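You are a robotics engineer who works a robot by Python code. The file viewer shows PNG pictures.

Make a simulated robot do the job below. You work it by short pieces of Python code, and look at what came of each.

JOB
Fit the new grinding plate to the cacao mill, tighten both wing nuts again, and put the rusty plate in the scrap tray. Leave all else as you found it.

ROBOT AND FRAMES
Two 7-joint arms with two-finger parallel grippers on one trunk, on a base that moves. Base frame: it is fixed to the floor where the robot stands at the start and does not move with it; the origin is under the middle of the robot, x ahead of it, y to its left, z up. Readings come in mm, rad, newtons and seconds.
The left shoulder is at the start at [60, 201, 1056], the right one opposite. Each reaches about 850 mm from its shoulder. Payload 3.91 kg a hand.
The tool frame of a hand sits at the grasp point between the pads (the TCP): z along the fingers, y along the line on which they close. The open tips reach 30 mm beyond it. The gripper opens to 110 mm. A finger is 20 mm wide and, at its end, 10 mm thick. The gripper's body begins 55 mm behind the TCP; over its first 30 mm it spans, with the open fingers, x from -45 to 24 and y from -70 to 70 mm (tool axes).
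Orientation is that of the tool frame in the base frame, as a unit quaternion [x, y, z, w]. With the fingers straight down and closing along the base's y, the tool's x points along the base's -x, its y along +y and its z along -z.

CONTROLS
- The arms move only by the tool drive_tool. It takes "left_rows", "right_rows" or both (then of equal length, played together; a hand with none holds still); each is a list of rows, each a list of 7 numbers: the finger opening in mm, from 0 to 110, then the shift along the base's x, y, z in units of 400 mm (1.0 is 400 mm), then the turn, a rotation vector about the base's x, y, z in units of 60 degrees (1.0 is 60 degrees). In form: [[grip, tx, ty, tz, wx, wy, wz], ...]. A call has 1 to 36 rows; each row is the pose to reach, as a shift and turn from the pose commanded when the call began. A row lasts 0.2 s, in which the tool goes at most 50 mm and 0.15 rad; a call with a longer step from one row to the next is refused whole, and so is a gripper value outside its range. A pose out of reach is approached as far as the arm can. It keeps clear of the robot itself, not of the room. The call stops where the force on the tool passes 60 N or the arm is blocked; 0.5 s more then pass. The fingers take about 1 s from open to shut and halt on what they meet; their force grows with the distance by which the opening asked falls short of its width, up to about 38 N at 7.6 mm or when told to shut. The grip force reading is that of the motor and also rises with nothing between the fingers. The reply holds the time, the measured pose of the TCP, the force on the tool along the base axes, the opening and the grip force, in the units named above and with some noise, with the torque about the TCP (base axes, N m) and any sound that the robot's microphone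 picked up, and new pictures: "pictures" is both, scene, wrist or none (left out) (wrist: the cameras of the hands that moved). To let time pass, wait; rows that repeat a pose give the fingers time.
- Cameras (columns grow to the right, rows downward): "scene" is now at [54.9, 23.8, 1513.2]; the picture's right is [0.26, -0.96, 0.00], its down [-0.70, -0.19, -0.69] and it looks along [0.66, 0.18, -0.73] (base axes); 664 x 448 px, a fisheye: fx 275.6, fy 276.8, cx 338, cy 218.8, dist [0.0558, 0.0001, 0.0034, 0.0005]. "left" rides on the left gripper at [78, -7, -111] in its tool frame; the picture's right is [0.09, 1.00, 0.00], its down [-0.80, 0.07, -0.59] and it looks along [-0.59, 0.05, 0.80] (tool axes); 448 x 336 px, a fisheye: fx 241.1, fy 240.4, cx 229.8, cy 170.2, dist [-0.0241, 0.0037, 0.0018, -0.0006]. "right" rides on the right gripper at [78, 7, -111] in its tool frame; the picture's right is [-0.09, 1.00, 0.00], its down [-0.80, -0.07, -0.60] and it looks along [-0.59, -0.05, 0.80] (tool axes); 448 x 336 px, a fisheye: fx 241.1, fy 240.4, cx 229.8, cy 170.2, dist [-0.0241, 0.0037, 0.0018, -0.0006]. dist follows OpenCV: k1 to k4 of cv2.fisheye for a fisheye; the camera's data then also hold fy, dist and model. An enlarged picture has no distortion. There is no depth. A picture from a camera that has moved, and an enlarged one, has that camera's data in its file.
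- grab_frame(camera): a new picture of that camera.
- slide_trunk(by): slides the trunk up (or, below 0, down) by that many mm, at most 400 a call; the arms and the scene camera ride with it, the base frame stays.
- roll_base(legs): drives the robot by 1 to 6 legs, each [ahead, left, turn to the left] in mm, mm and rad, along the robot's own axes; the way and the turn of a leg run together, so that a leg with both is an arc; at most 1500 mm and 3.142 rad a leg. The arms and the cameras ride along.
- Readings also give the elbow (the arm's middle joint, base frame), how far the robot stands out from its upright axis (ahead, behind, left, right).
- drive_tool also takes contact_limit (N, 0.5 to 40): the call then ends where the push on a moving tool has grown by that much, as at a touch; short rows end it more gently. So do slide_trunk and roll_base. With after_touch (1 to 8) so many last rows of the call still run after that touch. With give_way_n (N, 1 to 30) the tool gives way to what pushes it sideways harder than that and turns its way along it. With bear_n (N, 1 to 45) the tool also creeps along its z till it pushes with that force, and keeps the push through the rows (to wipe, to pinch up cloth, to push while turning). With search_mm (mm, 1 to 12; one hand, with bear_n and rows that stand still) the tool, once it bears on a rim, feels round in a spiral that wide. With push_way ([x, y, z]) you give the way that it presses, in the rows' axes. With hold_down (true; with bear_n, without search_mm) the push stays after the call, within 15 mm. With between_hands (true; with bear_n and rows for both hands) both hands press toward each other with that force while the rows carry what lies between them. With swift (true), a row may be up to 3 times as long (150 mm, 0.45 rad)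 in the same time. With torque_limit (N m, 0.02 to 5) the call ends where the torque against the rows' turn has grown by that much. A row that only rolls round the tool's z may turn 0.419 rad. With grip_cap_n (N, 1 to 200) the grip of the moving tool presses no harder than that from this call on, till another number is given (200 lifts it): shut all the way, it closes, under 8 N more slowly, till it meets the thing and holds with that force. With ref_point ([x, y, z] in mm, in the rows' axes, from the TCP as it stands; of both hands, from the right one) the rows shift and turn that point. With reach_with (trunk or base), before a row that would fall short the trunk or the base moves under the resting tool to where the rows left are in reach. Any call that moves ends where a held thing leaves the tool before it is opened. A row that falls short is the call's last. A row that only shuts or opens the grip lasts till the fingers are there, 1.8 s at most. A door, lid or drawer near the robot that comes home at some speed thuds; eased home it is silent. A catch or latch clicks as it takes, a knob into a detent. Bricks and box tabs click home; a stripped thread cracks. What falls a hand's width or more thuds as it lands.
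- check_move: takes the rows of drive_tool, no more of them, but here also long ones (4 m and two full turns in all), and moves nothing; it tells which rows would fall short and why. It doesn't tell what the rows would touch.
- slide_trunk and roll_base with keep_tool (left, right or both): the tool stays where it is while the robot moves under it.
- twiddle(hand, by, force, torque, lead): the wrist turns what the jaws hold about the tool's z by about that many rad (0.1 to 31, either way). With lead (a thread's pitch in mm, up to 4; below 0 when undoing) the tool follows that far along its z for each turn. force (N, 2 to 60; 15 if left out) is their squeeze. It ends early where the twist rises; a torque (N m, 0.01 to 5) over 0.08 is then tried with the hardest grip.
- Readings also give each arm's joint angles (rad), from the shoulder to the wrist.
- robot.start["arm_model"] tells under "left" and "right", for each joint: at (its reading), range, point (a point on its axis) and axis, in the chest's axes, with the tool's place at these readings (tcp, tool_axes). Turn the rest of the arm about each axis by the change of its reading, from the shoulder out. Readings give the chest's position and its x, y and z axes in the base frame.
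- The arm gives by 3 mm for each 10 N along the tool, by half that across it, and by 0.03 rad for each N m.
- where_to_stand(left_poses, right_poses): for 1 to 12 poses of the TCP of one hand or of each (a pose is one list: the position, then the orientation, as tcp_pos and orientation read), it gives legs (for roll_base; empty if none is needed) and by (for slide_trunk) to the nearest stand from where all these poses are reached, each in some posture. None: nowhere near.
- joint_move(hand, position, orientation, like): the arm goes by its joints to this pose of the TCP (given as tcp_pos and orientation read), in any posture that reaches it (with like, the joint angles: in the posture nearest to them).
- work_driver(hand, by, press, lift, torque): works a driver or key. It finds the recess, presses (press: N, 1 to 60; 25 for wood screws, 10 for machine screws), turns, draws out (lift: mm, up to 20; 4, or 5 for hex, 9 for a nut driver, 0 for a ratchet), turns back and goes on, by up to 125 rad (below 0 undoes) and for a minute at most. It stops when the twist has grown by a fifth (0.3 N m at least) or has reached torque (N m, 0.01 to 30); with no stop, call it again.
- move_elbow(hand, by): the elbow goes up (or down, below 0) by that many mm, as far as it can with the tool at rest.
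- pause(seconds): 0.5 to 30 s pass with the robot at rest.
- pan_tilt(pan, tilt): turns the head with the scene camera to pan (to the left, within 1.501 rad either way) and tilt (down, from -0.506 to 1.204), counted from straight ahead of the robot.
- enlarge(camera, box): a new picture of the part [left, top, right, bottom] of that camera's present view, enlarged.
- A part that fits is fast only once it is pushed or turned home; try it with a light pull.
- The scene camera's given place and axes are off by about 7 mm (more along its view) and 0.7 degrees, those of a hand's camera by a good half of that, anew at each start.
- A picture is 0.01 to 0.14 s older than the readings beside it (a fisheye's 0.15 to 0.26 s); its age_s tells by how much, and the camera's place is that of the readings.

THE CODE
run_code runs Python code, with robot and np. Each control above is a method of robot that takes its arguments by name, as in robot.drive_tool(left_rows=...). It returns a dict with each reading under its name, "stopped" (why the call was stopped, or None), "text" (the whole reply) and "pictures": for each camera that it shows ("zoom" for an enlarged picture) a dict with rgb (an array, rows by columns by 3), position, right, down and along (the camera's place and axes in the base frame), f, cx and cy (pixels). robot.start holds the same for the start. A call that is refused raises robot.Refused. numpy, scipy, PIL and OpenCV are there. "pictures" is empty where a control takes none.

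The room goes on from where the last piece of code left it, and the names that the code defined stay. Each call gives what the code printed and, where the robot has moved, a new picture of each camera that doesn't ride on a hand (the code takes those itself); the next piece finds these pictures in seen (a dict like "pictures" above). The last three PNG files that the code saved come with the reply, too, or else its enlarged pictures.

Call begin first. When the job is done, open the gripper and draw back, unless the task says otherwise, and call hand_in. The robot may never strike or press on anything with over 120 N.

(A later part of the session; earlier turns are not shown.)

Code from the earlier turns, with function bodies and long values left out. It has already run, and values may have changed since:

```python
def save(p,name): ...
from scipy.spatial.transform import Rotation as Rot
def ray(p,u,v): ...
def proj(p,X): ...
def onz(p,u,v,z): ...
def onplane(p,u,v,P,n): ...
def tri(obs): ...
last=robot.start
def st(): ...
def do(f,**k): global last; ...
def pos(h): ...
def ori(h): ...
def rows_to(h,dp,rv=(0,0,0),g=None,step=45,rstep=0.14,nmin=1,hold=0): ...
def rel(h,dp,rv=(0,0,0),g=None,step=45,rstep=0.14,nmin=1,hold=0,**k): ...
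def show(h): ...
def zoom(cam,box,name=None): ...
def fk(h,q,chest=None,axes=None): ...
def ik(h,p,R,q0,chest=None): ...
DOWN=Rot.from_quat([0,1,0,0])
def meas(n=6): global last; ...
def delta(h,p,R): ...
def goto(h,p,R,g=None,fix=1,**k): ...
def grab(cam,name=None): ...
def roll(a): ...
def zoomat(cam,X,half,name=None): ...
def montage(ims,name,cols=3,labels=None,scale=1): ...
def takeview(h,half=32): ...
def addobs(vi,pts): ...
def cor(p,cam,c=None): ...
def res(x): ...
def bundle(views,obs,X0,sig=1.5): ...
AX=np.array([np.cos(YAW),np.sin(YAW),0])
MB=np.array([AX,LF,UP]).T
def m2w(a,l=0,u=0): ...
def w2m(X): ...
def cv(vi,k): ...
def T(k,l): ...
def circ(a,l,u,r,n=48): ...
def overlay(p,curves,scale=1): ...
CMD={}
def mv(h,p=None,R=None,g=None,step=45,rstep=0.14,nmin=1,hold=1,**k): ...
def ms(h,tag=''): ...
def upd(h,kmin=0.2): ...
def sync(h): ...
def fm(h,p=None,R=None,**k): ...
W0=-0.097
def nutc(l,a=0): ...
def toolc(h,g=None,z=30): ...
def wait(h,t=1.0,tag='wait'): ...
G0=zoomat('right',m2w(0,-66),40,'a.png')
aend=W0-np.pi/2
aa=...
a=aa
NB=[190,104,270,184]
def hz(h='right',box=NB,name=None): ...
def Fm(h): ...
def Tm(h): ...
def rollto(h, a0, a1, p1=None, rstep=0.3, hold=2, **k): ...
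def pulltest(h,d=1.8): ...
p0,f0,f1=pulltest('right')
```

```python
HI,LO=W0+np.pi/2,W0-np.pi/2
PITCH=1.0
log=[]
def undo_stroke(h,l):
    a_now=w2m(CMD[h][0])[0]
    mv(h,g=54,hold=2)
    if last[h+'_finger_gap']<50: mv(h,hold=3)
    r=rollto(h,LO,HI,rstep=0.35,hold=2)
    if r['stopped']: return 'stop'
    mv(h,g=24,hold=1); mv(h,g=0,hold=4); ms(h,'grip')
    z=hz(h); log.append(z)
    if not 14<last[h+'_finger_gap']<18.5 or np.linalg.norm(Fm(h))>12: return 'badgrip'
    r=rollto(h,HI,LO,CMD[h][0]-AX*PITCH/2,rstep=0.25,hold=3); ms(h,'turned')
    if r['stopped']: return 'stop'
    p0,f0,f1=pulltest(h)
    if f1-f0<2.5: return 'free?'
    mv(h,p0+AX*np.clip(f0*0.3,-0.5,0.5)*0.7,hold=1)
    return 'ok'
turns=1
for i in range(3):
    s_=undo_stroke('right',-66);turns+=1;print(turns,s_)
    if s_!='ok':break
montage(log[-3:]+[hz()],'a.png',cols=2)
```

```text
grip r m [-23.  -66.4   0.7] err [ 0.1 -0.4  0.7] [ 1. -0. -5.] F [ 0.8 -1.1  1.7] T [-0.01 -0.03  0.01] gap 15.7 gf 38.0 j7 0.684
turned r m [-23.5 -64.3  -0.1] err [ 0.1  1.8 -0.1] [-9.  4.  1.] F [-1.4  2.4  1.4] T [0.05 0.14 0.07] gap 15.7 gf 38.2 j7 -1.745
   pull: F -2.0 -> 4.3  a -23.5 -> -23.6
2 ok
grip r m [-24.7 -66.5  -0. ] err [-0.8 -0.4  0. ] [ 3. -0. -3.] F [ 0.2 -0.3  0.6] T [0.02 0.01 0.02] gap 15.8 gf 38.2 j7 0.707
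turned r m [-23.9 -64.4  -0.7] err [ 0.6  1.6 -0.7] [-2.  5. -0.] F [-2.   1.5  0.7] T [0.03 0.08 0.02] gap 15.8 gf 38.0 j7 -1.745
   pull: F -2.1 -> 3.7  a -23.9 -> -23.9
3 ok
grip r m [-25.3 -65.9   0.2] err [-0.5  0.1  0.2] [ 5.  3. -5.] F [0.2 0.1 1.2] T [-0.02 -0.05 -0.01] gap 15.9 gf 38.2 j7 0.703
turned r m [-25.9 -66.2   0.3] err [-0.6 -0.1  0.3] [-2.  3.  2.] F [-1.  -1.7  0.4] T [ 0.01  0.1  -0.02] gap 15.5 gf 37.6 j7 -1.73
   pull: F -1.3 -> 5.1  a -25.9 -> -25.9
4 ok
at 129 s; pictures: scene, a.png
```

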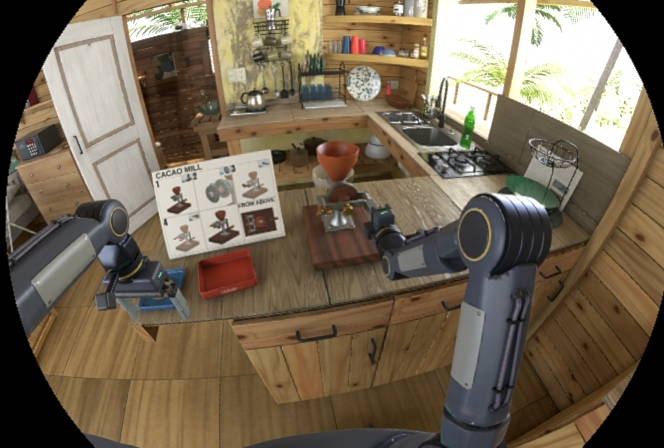

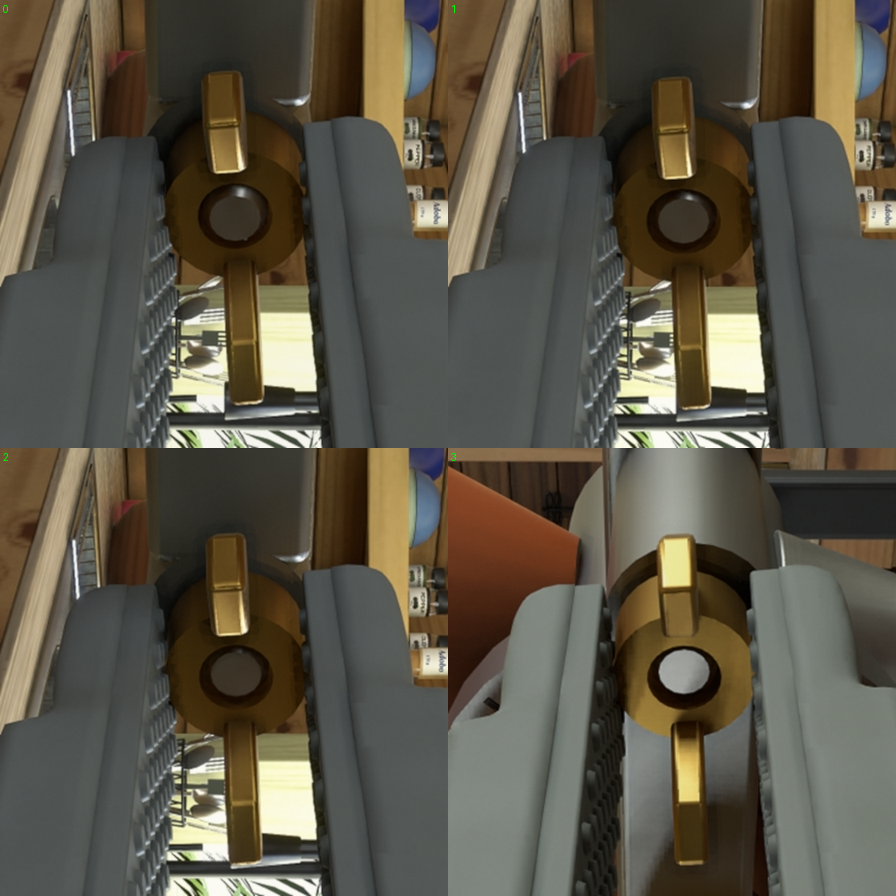

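```python
PITCH=1.5
for i in range(4):
    s_=undo_stroke('right',-66);turns+=1;print(turns,s_)
    if s_!='ok':break
montage(log[-3:]+[hz()],'a.png',cols=2)
```

```text
grip r m [-25.8 -66.2  -0.7] err [-0.2 -0.1 -0.7] [-3.  6. -4.] F [-0.8 -0.  -0.5] T [0.01 0.03 0.01] gap 15.8 gf 38.1 j7 0.691
turned r m [-25.2 -66.5  -0.5] err [ 1.1 -0.5 -0.5] [-1.  4.  5.] F [-0.5  0.6 -0.4] T [-0.03  0.07 -0.01] gap 15.8 gf 37.7 j7 -1.737
   pull: F 0.7 -> 5.0  a -25.2 -> -25.3
5 ok
grip r m [-26.1 -67.7  -1.3] err [ 0.1 -1.6 -1.3] [-0. -1. -6.] F [-0.2 -0.5  0.2] T [ 0.01 -0.01  0.  ] gap 15.8 gf 37.5 j7 0.719
turned r m [-26.7 -65.6  -0.1] err [ 0.3  0.4 -0.1] [-2.  3.  6.] F [0.6 1.5 0. ] T [-0.02  0.01  0.03] gap 15.8 gf 37.7 j7 -1.742
   pull: F -0.7 -> 3.3  a -26.7 -> -26.7
6 ok
grip r m [-26.8 -66.1  -0.1] err [ 0.3 -0.1 -0.1] [ 2. -1. -2.] F [-0.8  0.6 -0.3] T [0.02 0.02 0.02] gap 15.6 gf 38.5 j7 0.717
turned r m [-27.3 -66.4  -0. ] err [ 0.5 -0.3  0. ] [-1.  0.  5.] F [0.3 2.2 0.1] T [ 0.04 -0.02  0.05] gap 15.5 gf 38.1 j7 -1.724
   pull: F 0.7 -> 5.7  a -27.3 -> -27.3
7 ok
grip r m [-27.2 -66.7  -1.3] err [ 0.5 -0.6 -1.3] [ 1.  6. -3.] F [0.1 1.3 0.1] T [0.   0.01 0.01] gap 15.8 gf 38.1 j7 0.728
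turned r m [-28.  -66.9  -1.2] err [ 0.5 -0.9 -1.2] [-6.  3.  2.] F [ 2.5 -1.3  0.1] T [ 0.    0.   -0.07] gap 15.0 gf 37.7 j7 -1.726
   pull: F 2.7 -> 6.1  a -28.0 -> -28.0
8 ok
at 180 s; pictures: scene, a.png
```

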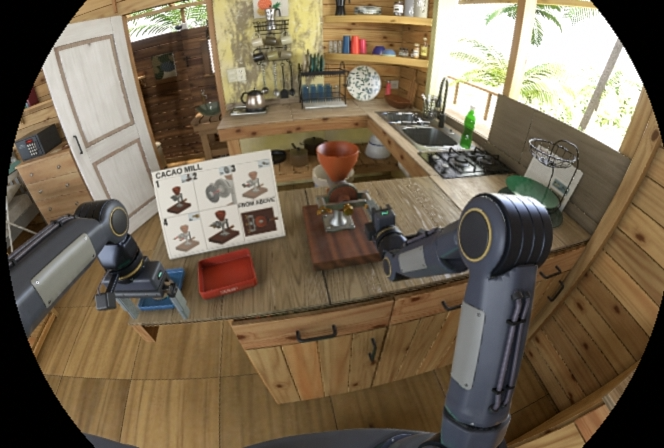

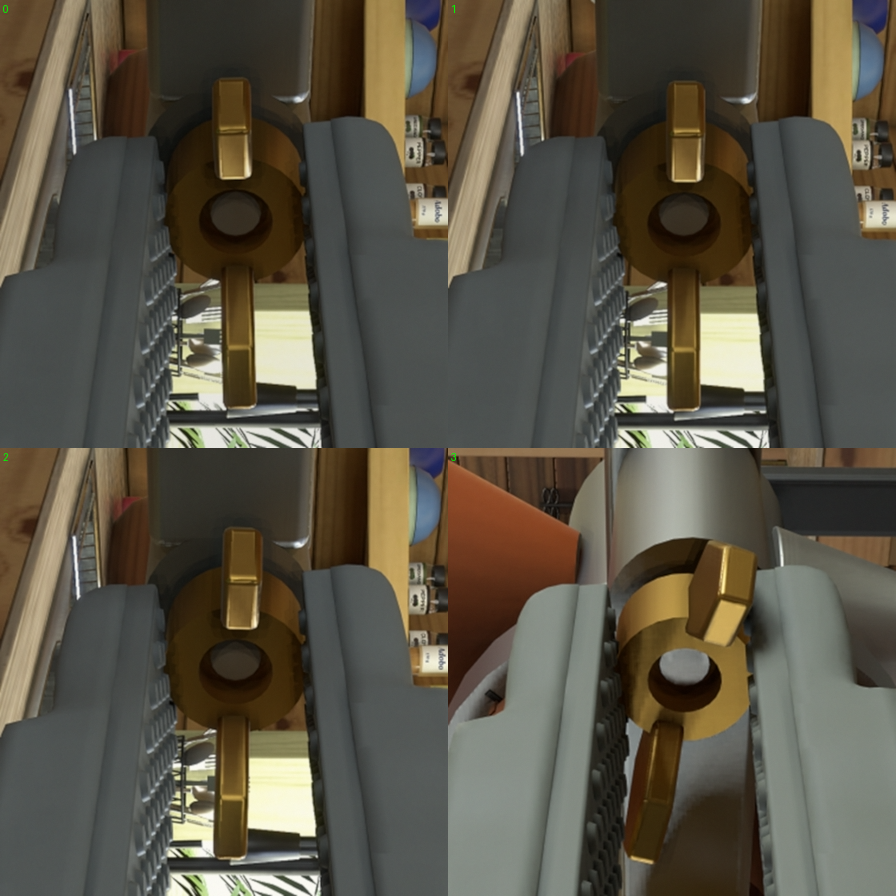

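```python
def undo_stroke(h,lag=0.0,pull=1.8):
    mv(h,g=54,hold=2)
    if last[h+'_finger_gap']<50: mv(h,hold=3)
    r=rollto(h,LO,HI+lag,rstep=0.35,hold=2)
    if r['stopped']: return 'stop'
    mv(h,g=24,hold=1); mv(h,g=0,hold=4); ms(h,'grip')
    z=hz(h); log.append(z)
    if not 14<last[h+'_finger_gap']<18.5 or np.linalg.norm(Fm(h))>12: return 'badgrip'
    r=rollto(h,HI+lag,LO,CMD[h][0]-AX*PITCH*(np.pi+lag)/(2*np.pi),rstep=0.25,hold=3); ms(h,'turned')
    if r['stopped']: return 'stop'
    log.append(hz(h))
    p0,f0,f1=pulltest(h,pull)
    if f1<2.8 or f1-f0<2: return 'free?'
    mv(h,p0+AX*np.clip(f0*0.3,-0.5,0.5)*0.7,hold=1)
    return 'ok'
PITCH=1.25
for lag in(0.37,0,0):
    s_=undo_stroke('right',lag);turns+=1;print(turns,s_)
    if s_!='ok':break
montage(log[-6:],'a.png',cols=3)
```

```text
grip r m [-27.7 -65.3  -0.5] err [ 0.4  0.7 -0.5] [ 0.  3. -2.] F [0.1 0.6 0.6] T [-0.02  0.    0.03] gap 15.8 gf 37.8 j7 0.974
turned r m [-29.6 -66.2   0.6] err [-0.8 -0.1  0.6] [1. 0. 7.] F [-0.7  1.2 -0.2] T [0.03 0.05 0.01] gap 15.8 gf 38.2 j7 -1.723
   pull: F 0.6 -> 0.8  a -29.6 -> -31.0
9 free?
at 193 s; pictures: scene, a.png
```

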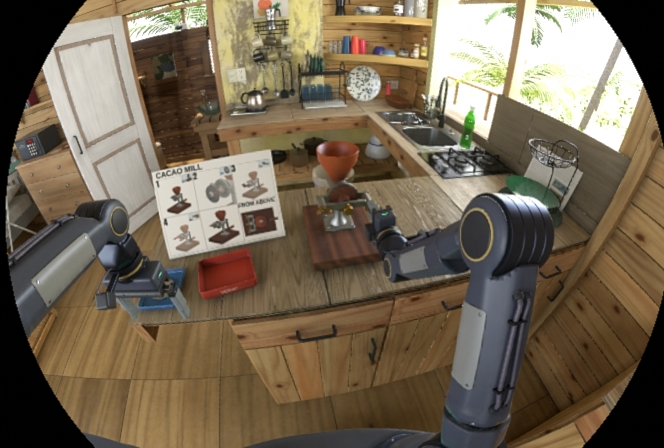

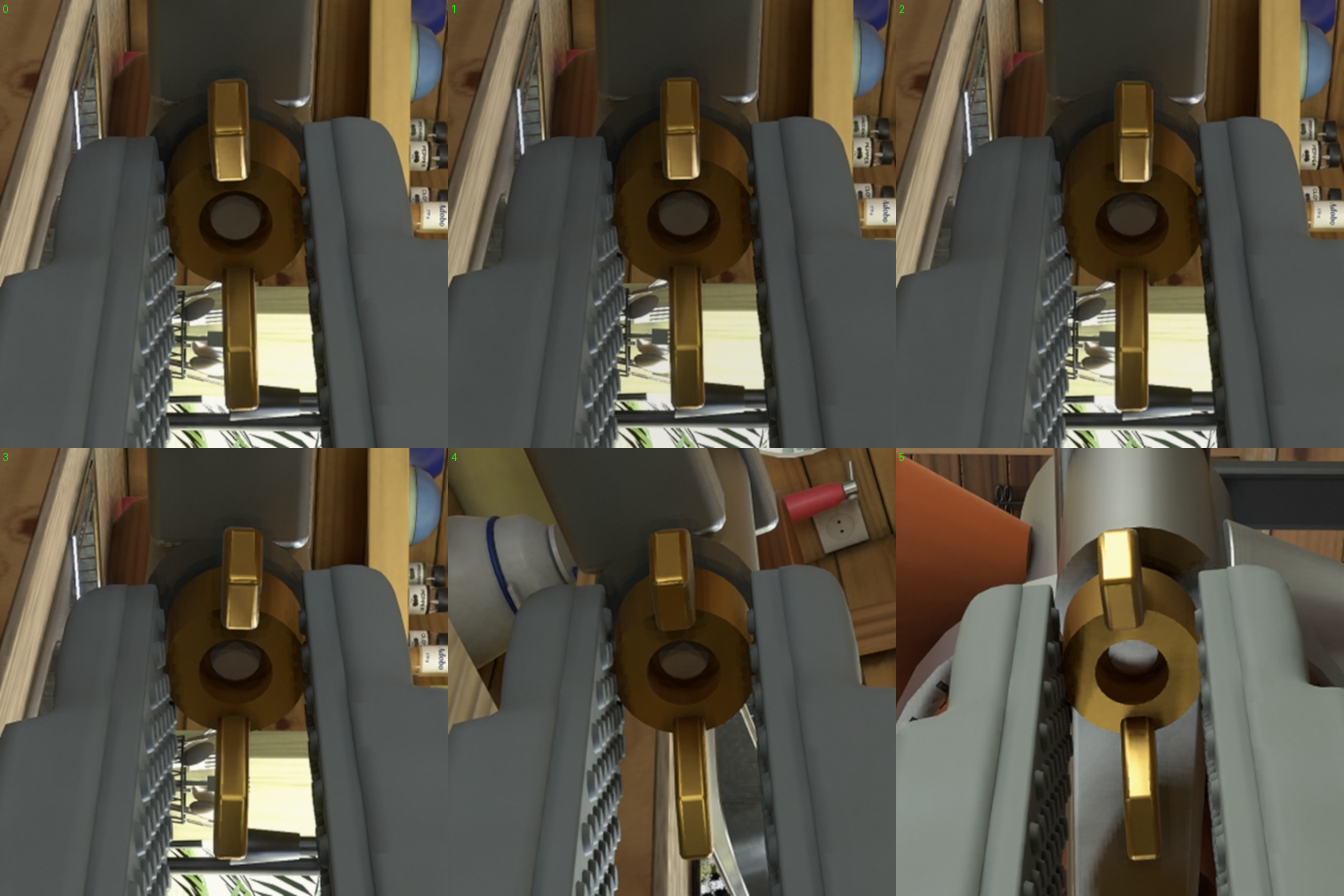

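```python
REF={'nutR_off':(CMD['right'][0].copy(),CMD['right'][1],log[-1])}
ims=[]
for d in(3,3,4,10):
    r=mv('right',CMD['right'][0]-AX*d,step=1.5,hold=2);ms('right');ims.append(hz())
    if np.linalg.norm(Fm('right'))>5:break
montage(ims,'a.png',cols=2)
zs=zoomat('scene',m2w(0,-50),28,'b.png')
```

```text
r m [-34.2 -67.   -0.4] err [-0.6 -1.  -0.4] [ 1. -2.  5.] F [0.5 0.6 0. ] T [0.01 0.01 0.02] gap 15.8 gf 37.7 j7 -1.724
 r m [-36.5 -66.   -0.2] err [ 0.1  0.  -0.2] [ 1. -2.  5.] F [-0.6 -0.5 -1.1] T [0.01 0.01 0.01] gap 15.8 gf 38.0 j7 -1.728
 r m [-40.6 -65.1   0.4] err [0.  1.  0.4] [ 1. -2.  5.] F [-0.9 -0.1  0.7] T [-0.02  0.03  0.01] gap 15.8 gf 38.2 j7 -1.731
 r m [-50.2 -66.8  -0.4] err [ 0.4 -0.8 -0.4] [ 1. -2.  5.] F [ 0.7 -0.5  1. ] T [0.   0.01 0.  ] gap 15.8 gf 37.6 j7 -1.735
at 198 s; pictures: scene, a.png, b.png
```

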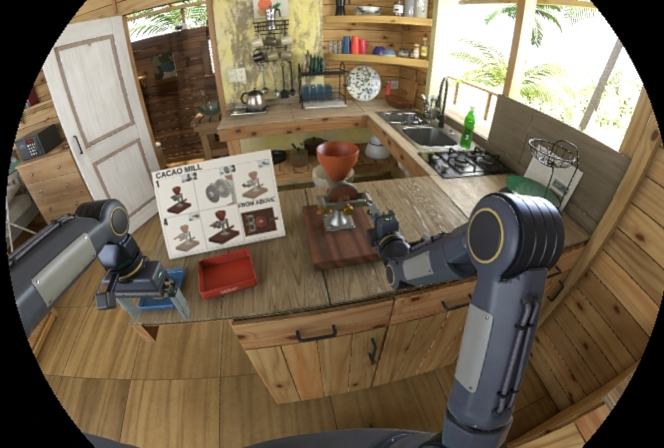

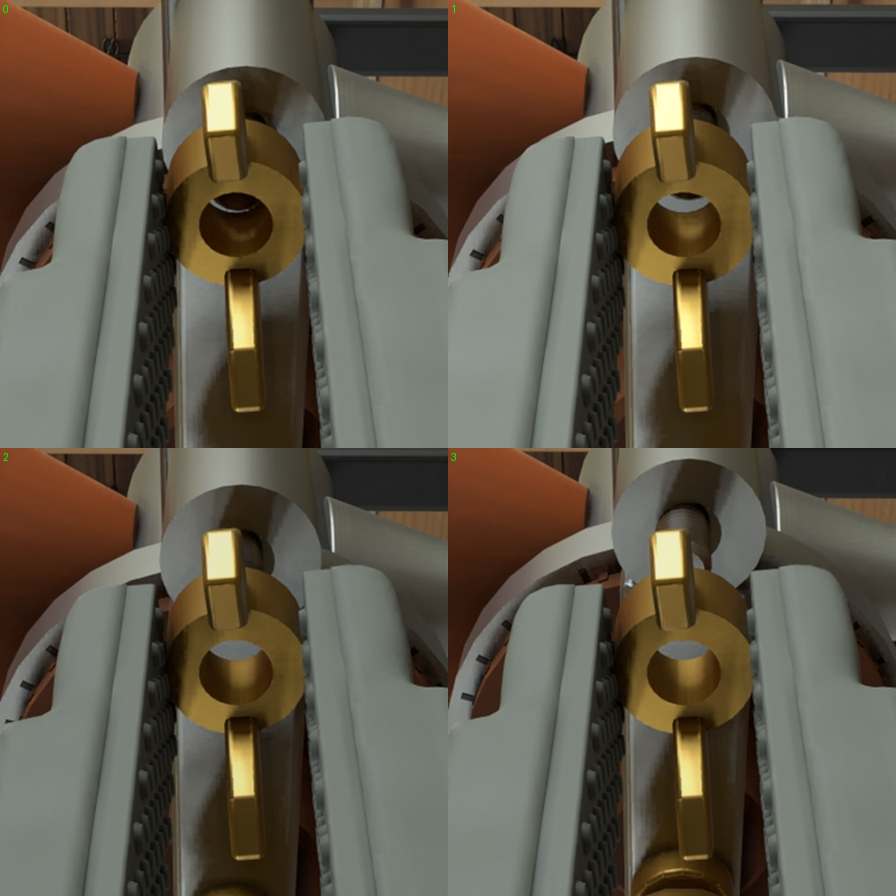

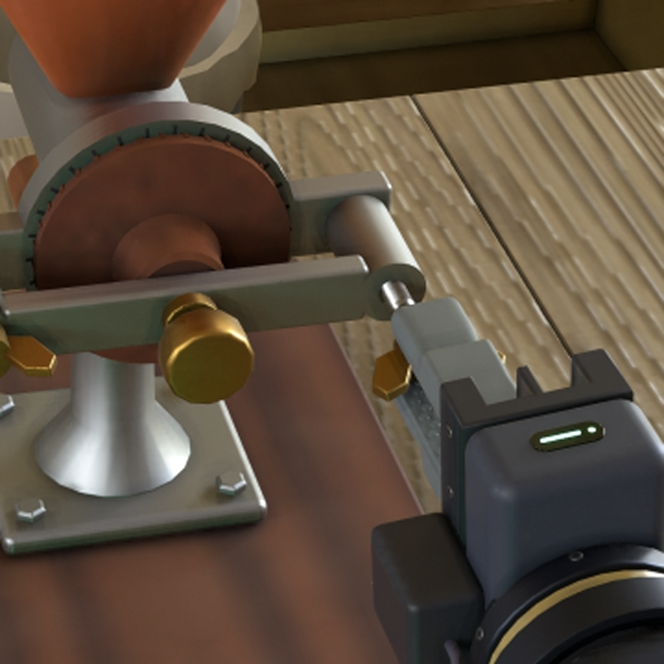

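```python
REF['nutR_inhand']=ims[-1]
fm('right',m2w(-100,-66,0));ms('right')
rollto('right',LO,0,rstep=0.25);upd('right');ms('right')
NR=np.array([610,-430.]);NL=np.array([610,-345.])
tgt=np.r_[NR,1030]
print(robot.check_move(right_rows=rows_to('right',tgt-CMD['right'][0],(DOWN*CMD['right'][1].inv()).as_rotvec()))['text'])
fm('right',tgt,DOWN,rstep=0.1,hold=2);show('right');ms('right')
fm('right',np.r_[NR,970],DOWN);show('right')
z=hz(name='a.png');grab('right','b.png');
```

```text
r m [-100.5  -65.9    0.4] err [-0.4  0.1  0.3] [1. 2. 4.] F [ 0.   0.  -0.6] T [ 0.05 -0.02 -0.01] gap 15.8 gf 38.1 j7 -1.765
 r m [-101.   -65.9    0.1] err [-0.7  0.1 -0. ] [-1. -3. -5.] F [-0.1  0.3  0.7] T [0.01 0.04 0.02] gap 15.8 gf 37.9 j7 -0.318
every row is in reach
right pos [ 609.9 -428.9 1029.8] q [0.001, 1.0, 0.001, -0.002] F [0.7, 0.1, 0.0] T [-0.04, -0.01, 0.01] gap 15.8 gf 37.3 j [-0.693, 0.944, -1.272, 1.278, 0.571, 1.363, -0.422] elb [329.5, -303.3, 1301.1]
 r m [-134.2  -94.5  -55.5] err [-0.   0.9 -0.2] [ 2.  3. -2.] F [0.7 0.  0. ] T [-0.04 -0.01  0.01] gap 15.8 gf 37.3 j7 -0.422
right pos [ 610.7 -430.4  969.4] q [0.001, 1.0, 0.001, -0.001] F [0.0, 0.0, -0.5] T [-0.04, -0.03, -0.01] gap 15.8 gf 37.7 j [-0.654, 1.014, -1.223, 1.37, 0.634, 1.22, -0.471] elb [347.4, -296.5, 1283.1]
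at 206 s; pictures: scene, a.png, b.png
```

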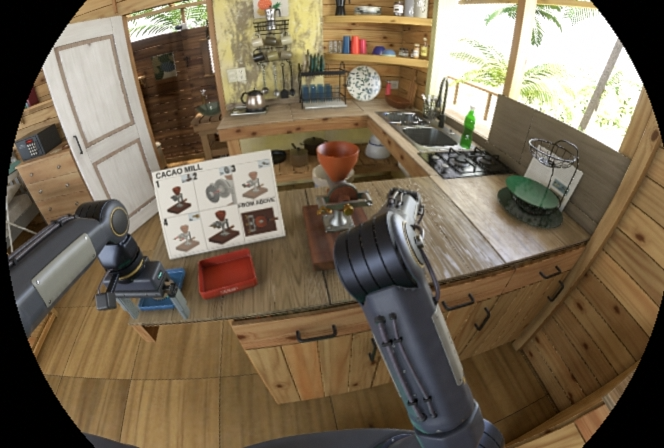

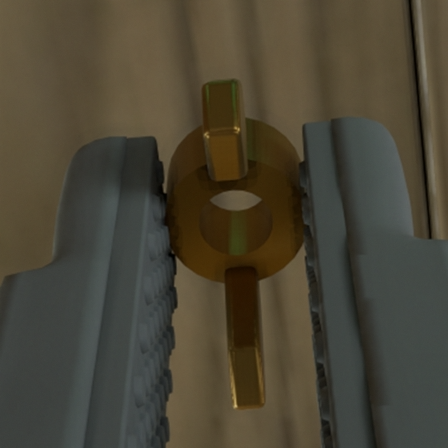

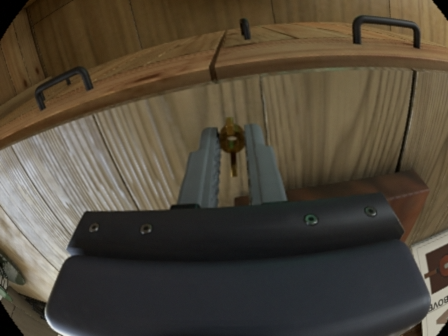

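```python
r=fm('right',np.r_[NR,950],step=4,contact_limit=2.5);show('right')
if not r['stopped']:
    pre=CMD['right'][0].copy()
    r=mv('right',np.r_[NR,925],step=0.8,contact_limit=2.5);show('right');print(r['text'][-250:])
do(robot.pause,seconds=1);show('right')
z=hz(name='a.png')
```

```text
right pos [ 611.1 -430.8  950.1] q [0.0, 1.0, 0.001, -0.002] F [0.4, -0.3, -0.2] T [0.0, 0.0, -0.02] gap 15.8 gf 37.6 j [-0.637, 1.035, -1.197, 1.391, 0.648, 1.175, -0.482] elb [356.2, -297.0, 1279.8]
STOPPED: stopped in row 29 (right hand): the force on the tool changed by as much as was asked; the commanded pose now lies on the row's line, as far along as the tool got
right pos [ 610.6 -429.   930. ] q [0.001, 1.0, 0.001, -0.001] F [0.4, -0.9, -0.4] T [0.02, -0.02, 0.0] gap 15.8 gf 38.6 j [-0.616, 1.058, -1.168, 1.407, 0.661, 1.127, -0.49] elb [361.8, -298.8, 1270.7]
0.0018], [-0.0013, 1.0, -0.0005], [0.0018, 0.0005, 1.0]]
head pan, tilt: [-0.15, 0.648]
stopped in row 29 (right hand): the force on the tool changed by as much as was asked; the commanded pose now lies on the row's line, as far along as the tool got
right pos [ 610.7 -428.9  930.1] q [0.001, 1.0, 0.001, -0.001] F [0.5, 0.3, 0.3] T [0.03, 0.02, -0.01] gap 15.8 gf 38.1 j [-0.616, 1.058, -1.168, 1.407, 0.661, 1.127, -0.49] elb [361.8, -298.8, 1270.7]
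at 214 s; pictures: scene, a.png
```

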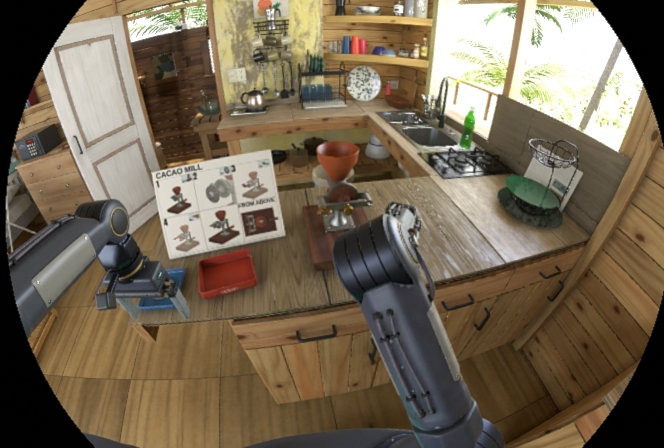

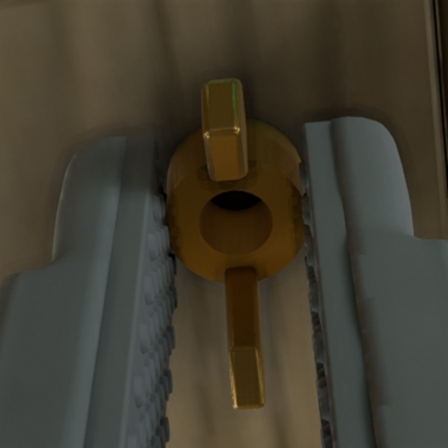

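```python
REF['nutR_down']=(np.r_[NR,930.0],DOWN)
r=mv('right',g=15,hold=2);r=mv('right',g=22,hold=2);r=mv('right',g=34,hold=2);show('right')
z1=hz();REF['nutR_open']=z1
fm('right',np.r_[NR,960],step=10);z2=hz();show('right')
fm('right',np.r_[NR,1030]);z3=grab('right')
montage([z1,z2,z3],'a.png')
```

```text
right pos [ 610.5 -429.5  929.6] q [0.001, 1.0, -0.001, 0.002] F [-0.5, 1.3, -0.3] T [-0.03, -0.02, 0.01] gap 33.4 gf 0.2 j [-0.621, 1.054, -1.168, 1.415, 0.661, 1.117, -0.49] elb [359.4, -296.4, 1268.9]
right pos [ 607.6 -430.   959.2] q [0.001, 1.0, -0.001, 0.002] F [0.4, 1.4, -0.2] T [-0.04, 0.05, 0.03] gap 33.4 gf 0.1 j [-0.648, 1.011, -1.194, 1.393, 0.621, 1.176, -0.468] elb [348.7, -302.2, 1280.8]
at 220 s; pictures: scene, a.png
```

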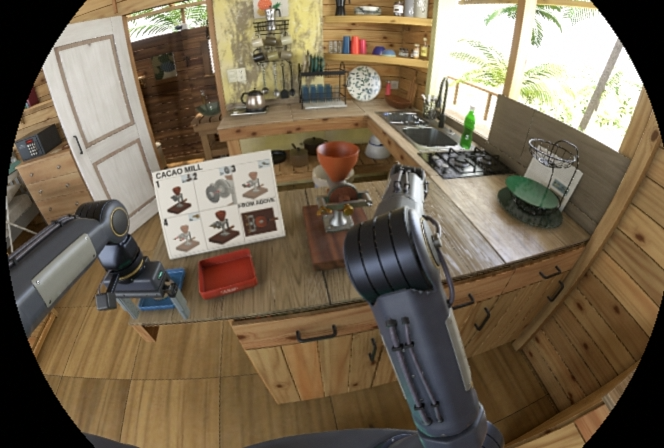

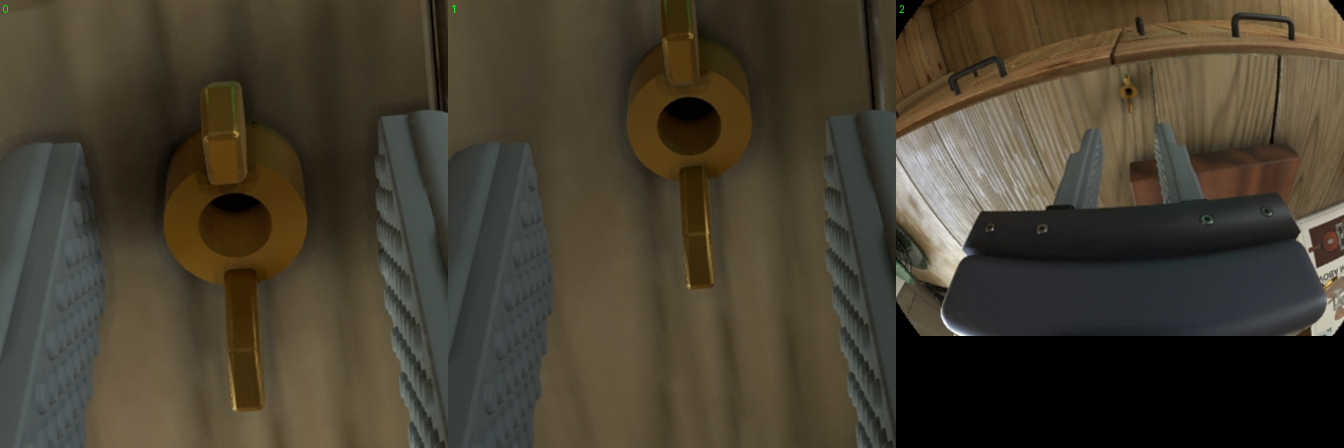

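```python
r=do(robot.move_elbow,hand='right',by=-40);show('right')
fm('right',m2w(-110,-66,0),roll(0),rstep=0.1,hold=2);show('right')
fm('right',m2w(-90,66,0),roll(0),g=54);show('right')
rollto('right',0,HI,rstep=0.25);upd('right');ms('right')
fm('right',m2w(-70,66,0),roll(HI));ms('right')
fm('right',m2w(-55,66,0),roll(HI));ms('right')
fm('right',m2w(-35,66,0),roll(HI),step=5,contact_limit=4);ms('right')
fm('right',m2w(-23,66,0),roll(HI),step=3,contact_limit=4);ms('right');show('right')
z=hz();montage([z,G0],'a.png',cols=2)
```

```text
right pos [ 611.8 -430.8 1029.3] q [0.0, 1.0, -0.002, 0.002] F [0.2, -0.1, -0.5] T [0.02, 0.01, 0.01] gap 33.4 gf 0.0 j [-0.724, 1.108, -1.529, 1.281, 0.824, 1.468, -0.565] elb [347.1, -265.0, 1264.9]
right pos [ 631.4 -398.9 1085.9] q [-0.03, 0.707, 0.031, 0.706] F [1.0, 0.0, 0.8] T [0.01, -0.02, -0.01] gap 33.4 gf 0.1 j [-0.077, 0.459, -0.108, 2.161, -0.119, -1.026, -0.239] elb [269.4, -492.0, 1345.6]
right pos [ 640.3 -266.2 1086.7] q [-0.03, 0.707, 0.031, 0.706] F [0.2, -0.4, -0.2] T [-0.01, 0.01, -0.04] gap 53.3 gf 0.1 j [-0.354, 0.642, 0.014, 2.051, 0.321, -1.115, -0.492] elb [312.4, -425.5, 1332.9]
 r m [-88.2  66.3   0.6] err [1.5 0.4 0.2] [-4.  0. -0.] F [-0.1 -0.1  0.2] T [0.01 0.01 0.02] gap 53.3 gf 0.1 j7 0.738
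 r m [-68.4  65.1   0.1] err [ 1.3 -0.7  0.1] [-4.  0.  1.] F [ 0.1 -0.2 -0.3] T [ 0.03 -0.02  0.  ] gap 53.3 gf 0.1 j7 0.73
 r m [-55.   65.8  -0.5] err [ 0.  -0.1 -0.4] [-4.  0.  1.] F [-0.3  0.1 -0.5] T [ 0.03 -0.02  0.  ] gap 53.3 gf 0.1 j7 0.723
 r m [-35.7  66.    1. ] err [-0.6 -0.   0.8] [ 2. -2. -1.] F [-0.2  0.3 -0.1] T [-0.02 -0.01  0.03] gap 53.3 gf 0.2 j7 0.716
 r m [-23.2  65.7  -0.5] err [-0.1 -0.2 -0.4] [ 1. -2.  1.] F [-0.1  0.2  0.3] T [0.02 0.01 0.01] gap 53.3 gf 0.0 j7 0.712
right pos [ 707.5 -260.2 1084.8] q [0.453, 0.542, 0.497, 0.504] F [-0.1, 0.2, 0.3] T [0.02, 0.01, 0.01] gap 53.3 gf 0.0 j [-0.026, 0.794, 0.394, 1.812, 0.269, -1.051, 0.712] elb [362.1, -475.2, 1279.0]
at 233 s; pictures: scene, a.png
```

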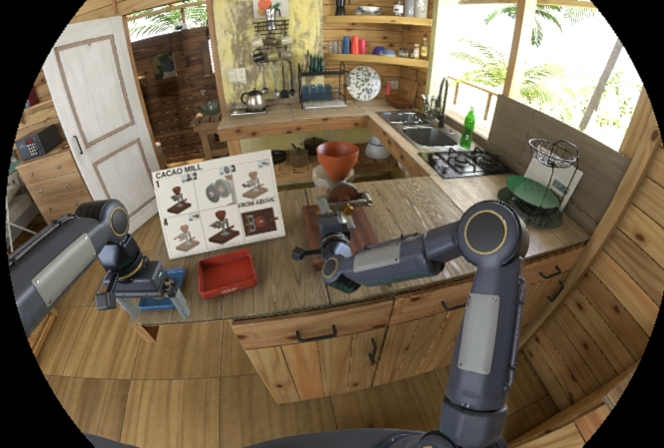

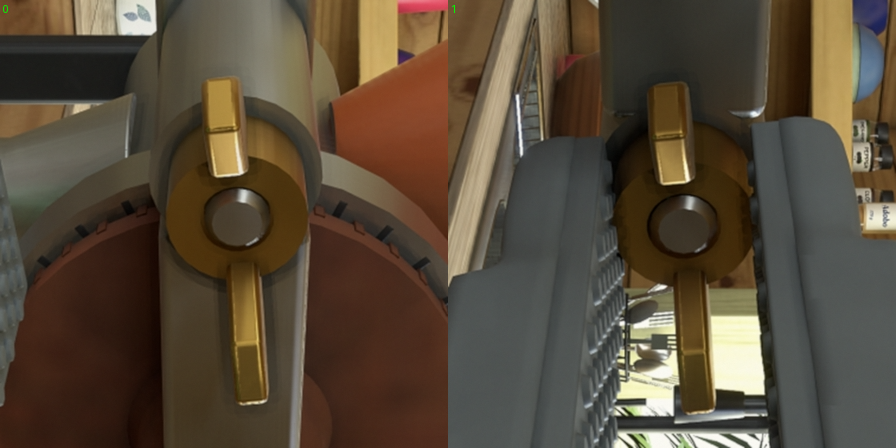

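```python
h='right'
mv(h,g=24,hold=1); mv(h,g=0,hold=4); ms(h,'grip');log=[hz()]
a=HI
for i in range(10):
    rollto(h,a,a-0.012,hold=3);a-=0.012;ms(h,f'{a-HI:.3f}')
log.append(hz())
r=rollto(h,a,LO,CMD[h][0]-AX*PITCH/2,rstep=0.25,hold=3); ms(h,'turned')
log.append(hz());montage(log,'a.png')
turns=1
```

```text
grip r m [-22.4  67.5   0.4] err [0.6 1.5 0.5] [-1.  2. -1.] F [-0.1  0.7  0.1] T [-0.01 -0.02  0.  ] gap 15.8 gf 38.0 j7 0.709
-0.012 r m [-22.4  67.5   0.4] err [0.6 1.5 0.5] [6. 4. 1.] F [ 0.5  1.7 -0.3] T [ 0.07 -0.07  0.03] gap 15.8 gf 38.0 j7 0.703
-0.024 r m [-22.4  67.5   0.3] err [0.6 1.5 0.4] [-0.  0. -0.] F [ 0.2  0.6 -0.2] T [0.06 0.05 0.05] gap 15.8 gf 37.5 j7 0.691
-0.036 r m [-22.4  67.4   0.4] err [0.6 1.4 0.5] [3. 2. 3.] F [-0.6  0.4  0.5] T [ 0.08 -0.11  0.02] gap 15.8 gf 38.0 j7 0.684
-0.048 r m [-22.3  67.4   0.3] err [0.7 1.4 0.4] [4. 1. 2.] F [-0.2  2.   0.2] T [0.02 0.1  0.  ] gap 15.8 gf 37.5 j7 0.677
-0.060 r m [-22.3  67.4   0.4] err [0.7 1.4 0.5] [1. 3. 3.] F [-0.1 -0.2  0.5] T [ 0.08 -0.14  0.05] gap 15.8 gf 38.0 j7 0.667
-0.072 r m [-22.4  67.4   0.3] err [0.6 1.4 0.4] [-1.  0.  2.] F [ 0.9  0.4 -0.1] T [ 0.05  0.13 -0.03] gap 15.8 gf 37.9 j7 0.656
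-0.084 r m [-22.3  67.4   0.3] err [0.7 1.4 0.4] [4. 2. 3.] F [-0.2  1.8  0. ] T [ 0.04 -0.06  0.04] gap 15.8 gf 38.3 j7 0.649
-0.096 r m [-22.3  67.4   0.3] err [0.7 1.4 0.4] [-3. -0.  4.] F [ 0.8  1.8 -0.5] T [0.02 0.14 0.01] gap 15.8 gf 38.0 j7 0.635
-0.108 r m [-22.3  67.4   0.3] err [0.7 1.4 0.4] [3. 2. 4.] F [-0.3  1.1 -0.4] T [ 0.03 -0.1   0.04] gap 15.8 gf 37.9 j7 0.63
-0.120 r m [-22.3  67.5   0.3] err [0.7 1.5 0.4] [-2.  1. -1.] F [0.2 1.8 0.5] T [ 0.04 -0.05  0.08] gap 15.8 gf 38.4 j7 0.613
turned r m [-23.2  65.9   0.5] err [ 0.5 -0.   0.6] [-1.  3. -3.] F [-1.4 -2.9  0.1] T [-0.07 -0.02 -0.05] gap 15.8 gf 37.8 j7 -1.73
at 248 s; pictures: scene, a.png
```

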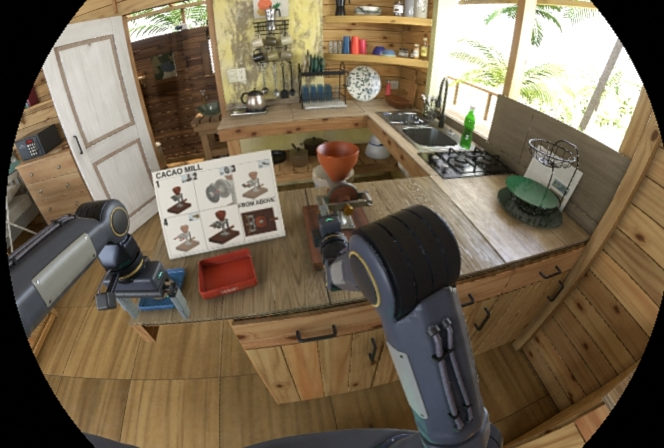

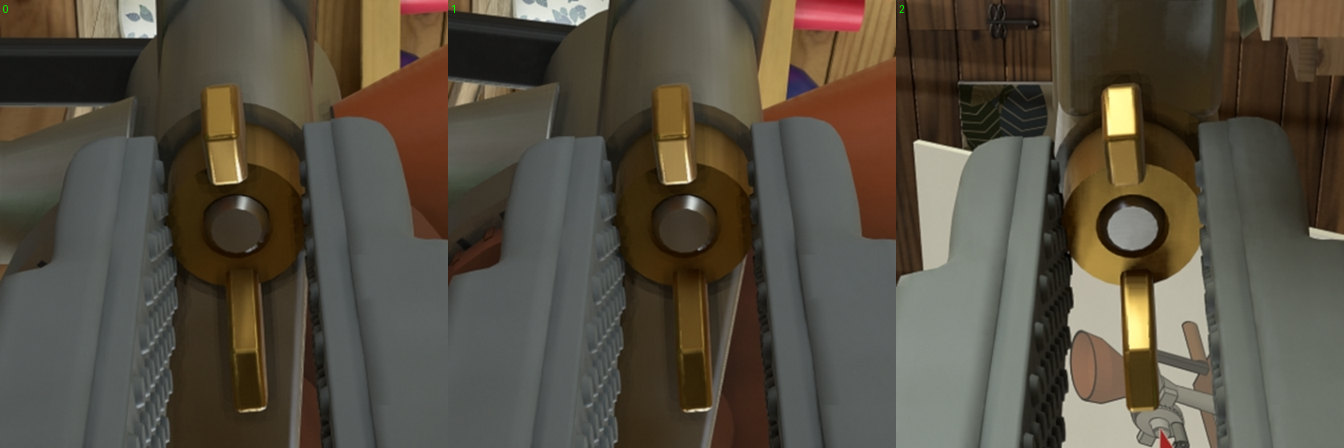

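```python
for i in range(5):
    s_=undo_stroke('right',0.0);turns+=1;print(turns,s_)
    if s_!='ok':break
montage(log[-6:],'a.png',cols=3)
```

```text
grip r m [-23.9  67.3   0.1] err [-0.2  1.4  0.2] [-1. -2. -1.] F [-0.5  0.2  0.3] T [-0.01  0.02  0.02] gap 15.8 gf 38.2 j7 0.707
turned r m [-24.5  66.3  -0.6] err [-0.3  0.3 -0.5] [-0.  2. -4.] F [-1.6 -2.   0.3] T [-0.04  0.01 -0.05] gap 15.8 gf 38.7 j7 -1.733
   pull: F 0.8 -> 4.5  a -24.5 -> -24.5
2 ok
grip r m [-23.6  65.6   0.9] err [ 0.5 -0.4  1. ] [-0.  3. -0.] F [-0.2 -1.8 -0.2] T [-0.01  0.05  0.01] gap 15.8 gf 38.5 j7 0.703
turned r m [-25.   66.4  -0.6] err [-0.3  0.4 -0.5] [-0.  5. -0.] F [ 0.4 -0.3  1.3] T [-0.04  0.08  0.  ] gap 15.7 gf 38.2 j7 -1.731
   pull: F 0.3 -> 3.6  a -25.0 -> -25.0
3 ok
grip r m [-22.8  66.    0.1] err [1.9 0.1 0.2] [ 4.  5. -3.] F [-0.7 -0.   0.3] T [ 0.01  0.07 -0.01] gap 15.8 gf 38.0 j7 0.705
turned r m [-24.9  65.4  -0.2] err [ 0.4 -0.6 -0.1] [-3.  1. -3.] F [ 0.2 -1.7  0.1] T [-0.05  0.01 -0.06] gap 15.8 gf 37.7 j7 -1.733
   pull: F -0.7 -> 5.1  a -24.9 -> -24.9
4 ok
grip r m [-25.5  66.9  -1.1] err [-0.  1. -1.] [1. 2. 1.] F [-0.6 -0.2  0.3] T [-0.01  0.01  0.  ] gap 15.7 gf 37.7 j7 0.693
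turned r m [-25.8  65.4   0.1] err [ 0.3 -0.6  0.2] [-9.  4. -3.] F [3.  0.3 0.5] T [0.01 0.04 0.  ] gap 15.7 gf 38.0 j7 -1.737
   pull: F 2.4 -> 5.4  a -25.8 -> -25.8
5 ok
grip r m [-25.8  66.2  -0.2] err [-0.   0.2 -0.1] [ 1. -4. -1.] F [0.3 1.  1.3] T [ 0.05 -0.02  0.01] gap 15.4 gf 38.7 j7 0.7
turned r m [-26.4  65.9  -0. ] err [-0.  -0.   0.1] [-4.  1. -0.] F [-0.4 -0.7  0.2] T [-0.02  0.07 -0.01] gap 15.4 gf 37.8 j7 -1.744
   pull: F -0.0 -> 6.2  a -26.4 -> -26.4
6 ok
at 313 s; pictures: scene, a.png
```

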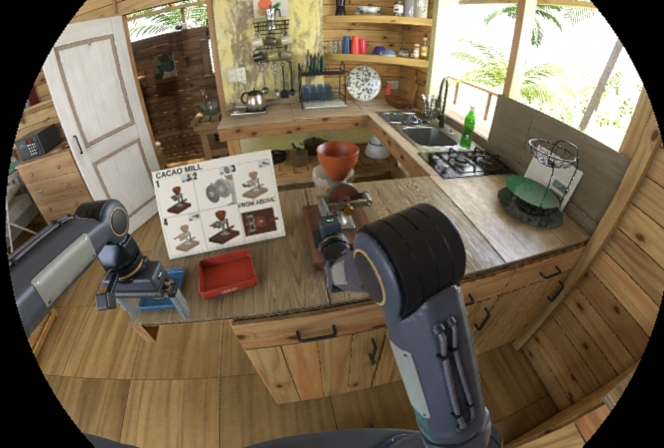

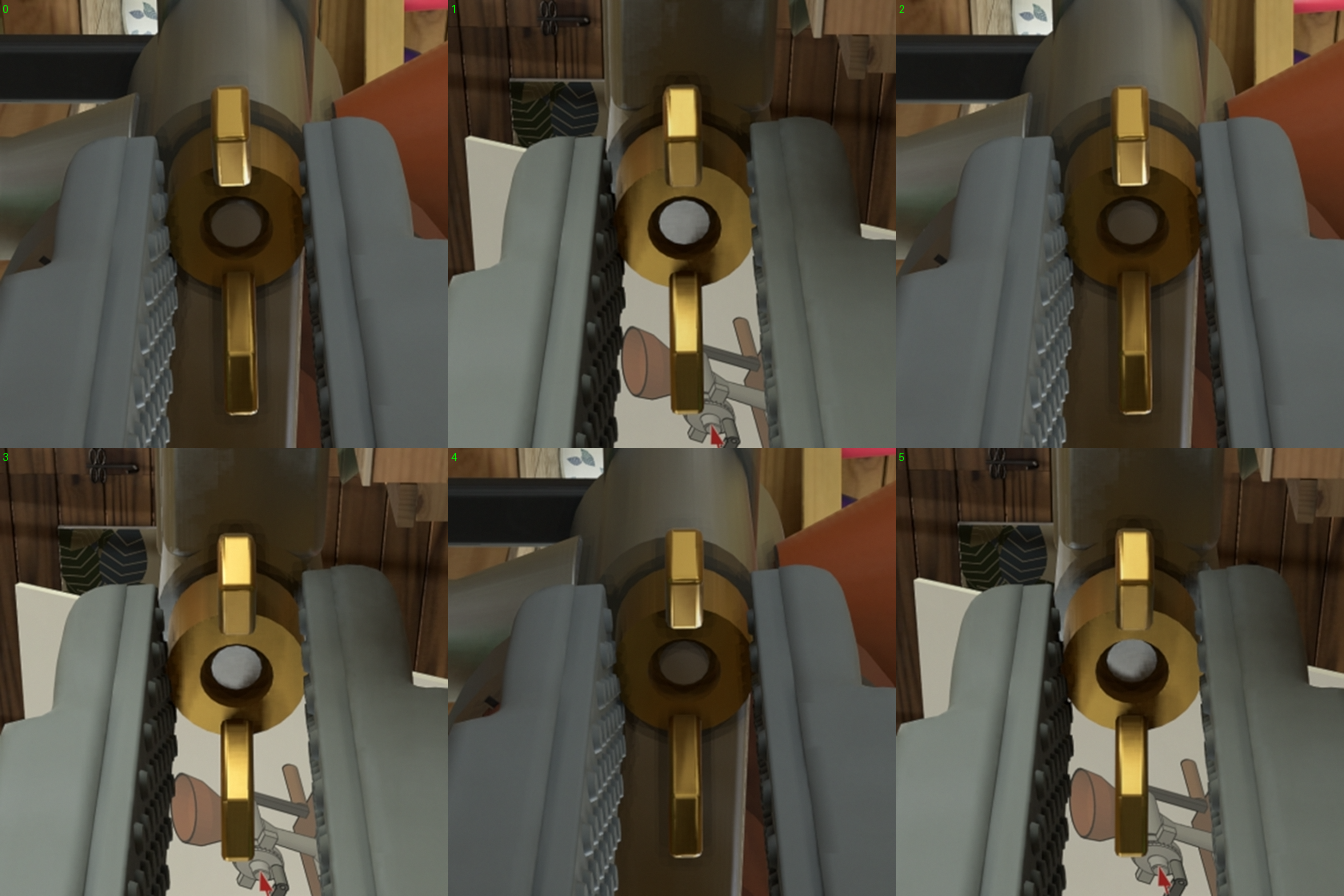

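```python
for lag in(0.1,0.02,0.02):
    s_=undo_stroke('right',lag);turns+=1;print(turns,s_)
    if s_!='ok':break
montage(log[-6:],'a.png',cols=3)
```

```text
grip r m [-26.1  64.1   0.3] err [ 0.2 -1.9  0.4] [-3.  4.  1.] F [-0.1  1.  -0.1] T [-0.01  0.03  0.  ] gap 16.1 gf 37.6 j7 0.764
turned r m [-26.6  65.8  -1.5] err [ 0.4 -0.1 -1.4] [-2.  3. -0.] F [ 0.   0.5 -0.4] T [ 0.03 -0.01  0.  ] gap 16.1 gf 38.0 j7 -1.752
   pull: F 0.1 -> 2.8  a -26.6 -> -26.6
7 free?
at 325 s; pictures: scene, a.png
```

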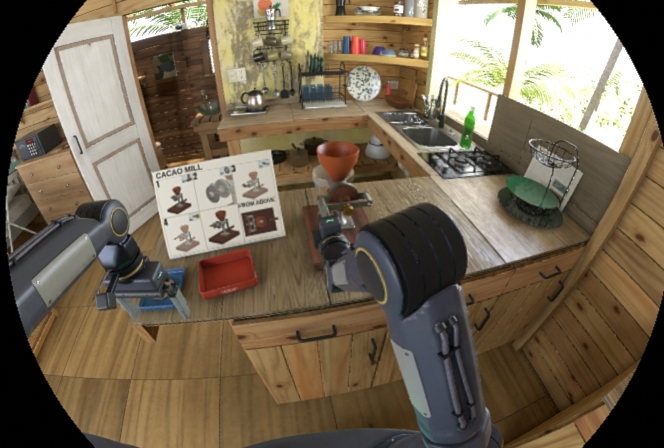

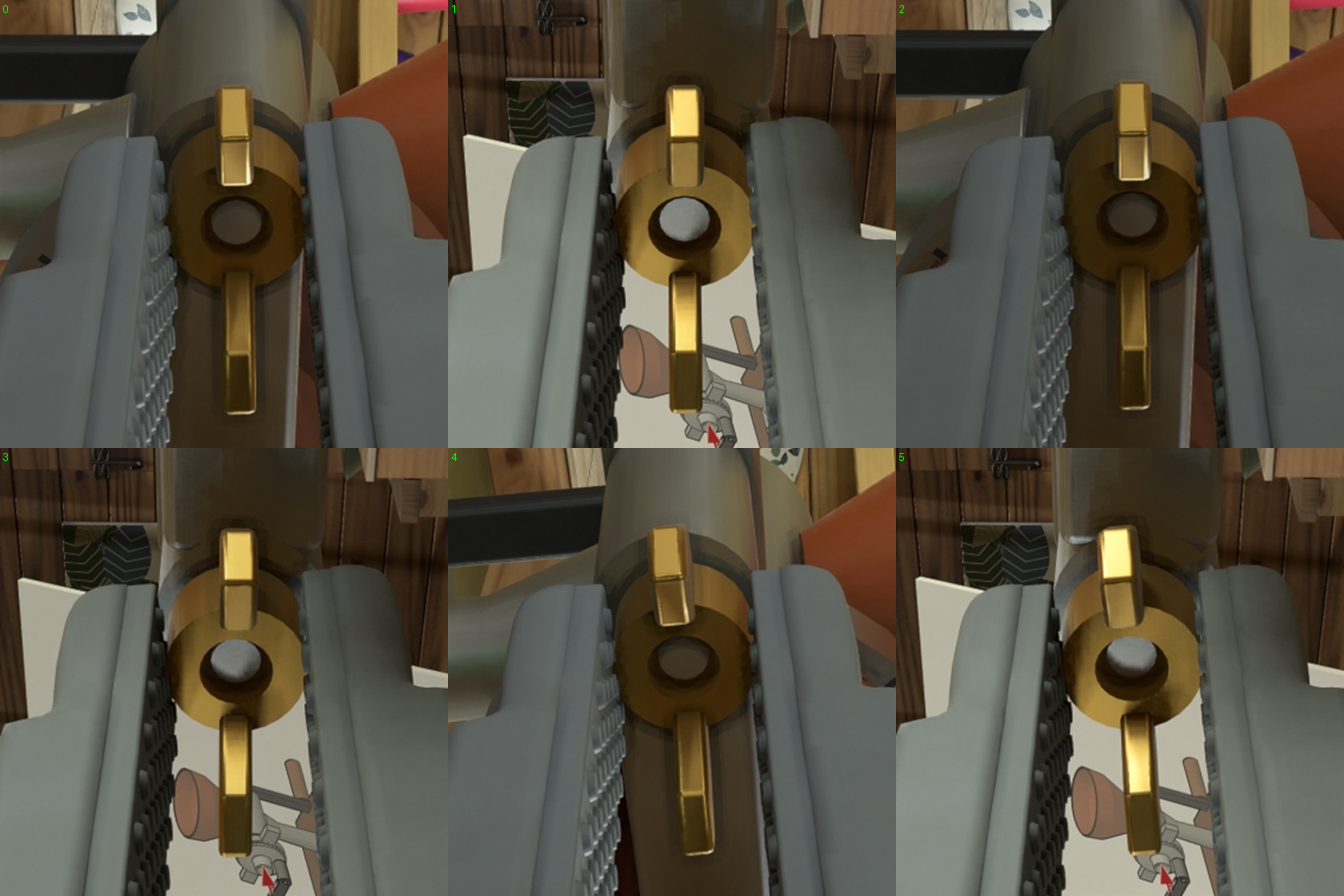

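```python
mv('right',CMD['right'][0]+AX*1.6,hold=1)
for lag in(0.0,0.0):
    s_=undo_stroke('right',lag,pull=2.3);turns+=1;print(turns,s_)
    if s_!='ok':break
montage(log[-4:],'a.png',cols=2)
```

```text
grip r m [-28.2  64.9   0.8] err [-1.  -1.   0.9] [ 3. -2.  3.] F [ 0.1 -0.5  0.5] T [ 0.01 -0.03  0.01] gap 16.0 gf 38.1 j7 0.703
turned r m [-28.6  65.9  -1.3] err [-0.8 -0.1 -1.2] [-1.  3. -3.] F [-0.7  0.7  0.9] T [ 0.    0.   -0.01] gap 16.0 gf 38.3 j7 -1.751
   pull: F -0.4 -> 5.3  a -28.6 -> -28.6
8 ok
grip r m [-27.8  66.9  -0.1] err [ 0.1  1.  -0. ] [ 1.  4. -2.] F [-0.6  0.4  0. ] T [-0.01  0.01 -0.05] gap 15.6 gf 38.3 j7 0.686
turned r m [-28.2  66.9   0.1] err [0.3 0.9 0.2] [-6.  5.  4.] F [-0.7 -1.3  0.5] T [-0.01  0.02 -0.04] gap 15.6 gf 37.7 j7 -1.758
   pull: F -0.5 -> -0.3  a -28.2 -> -30.2
9 free?
at 351 s; pictures: scene, a.png
```

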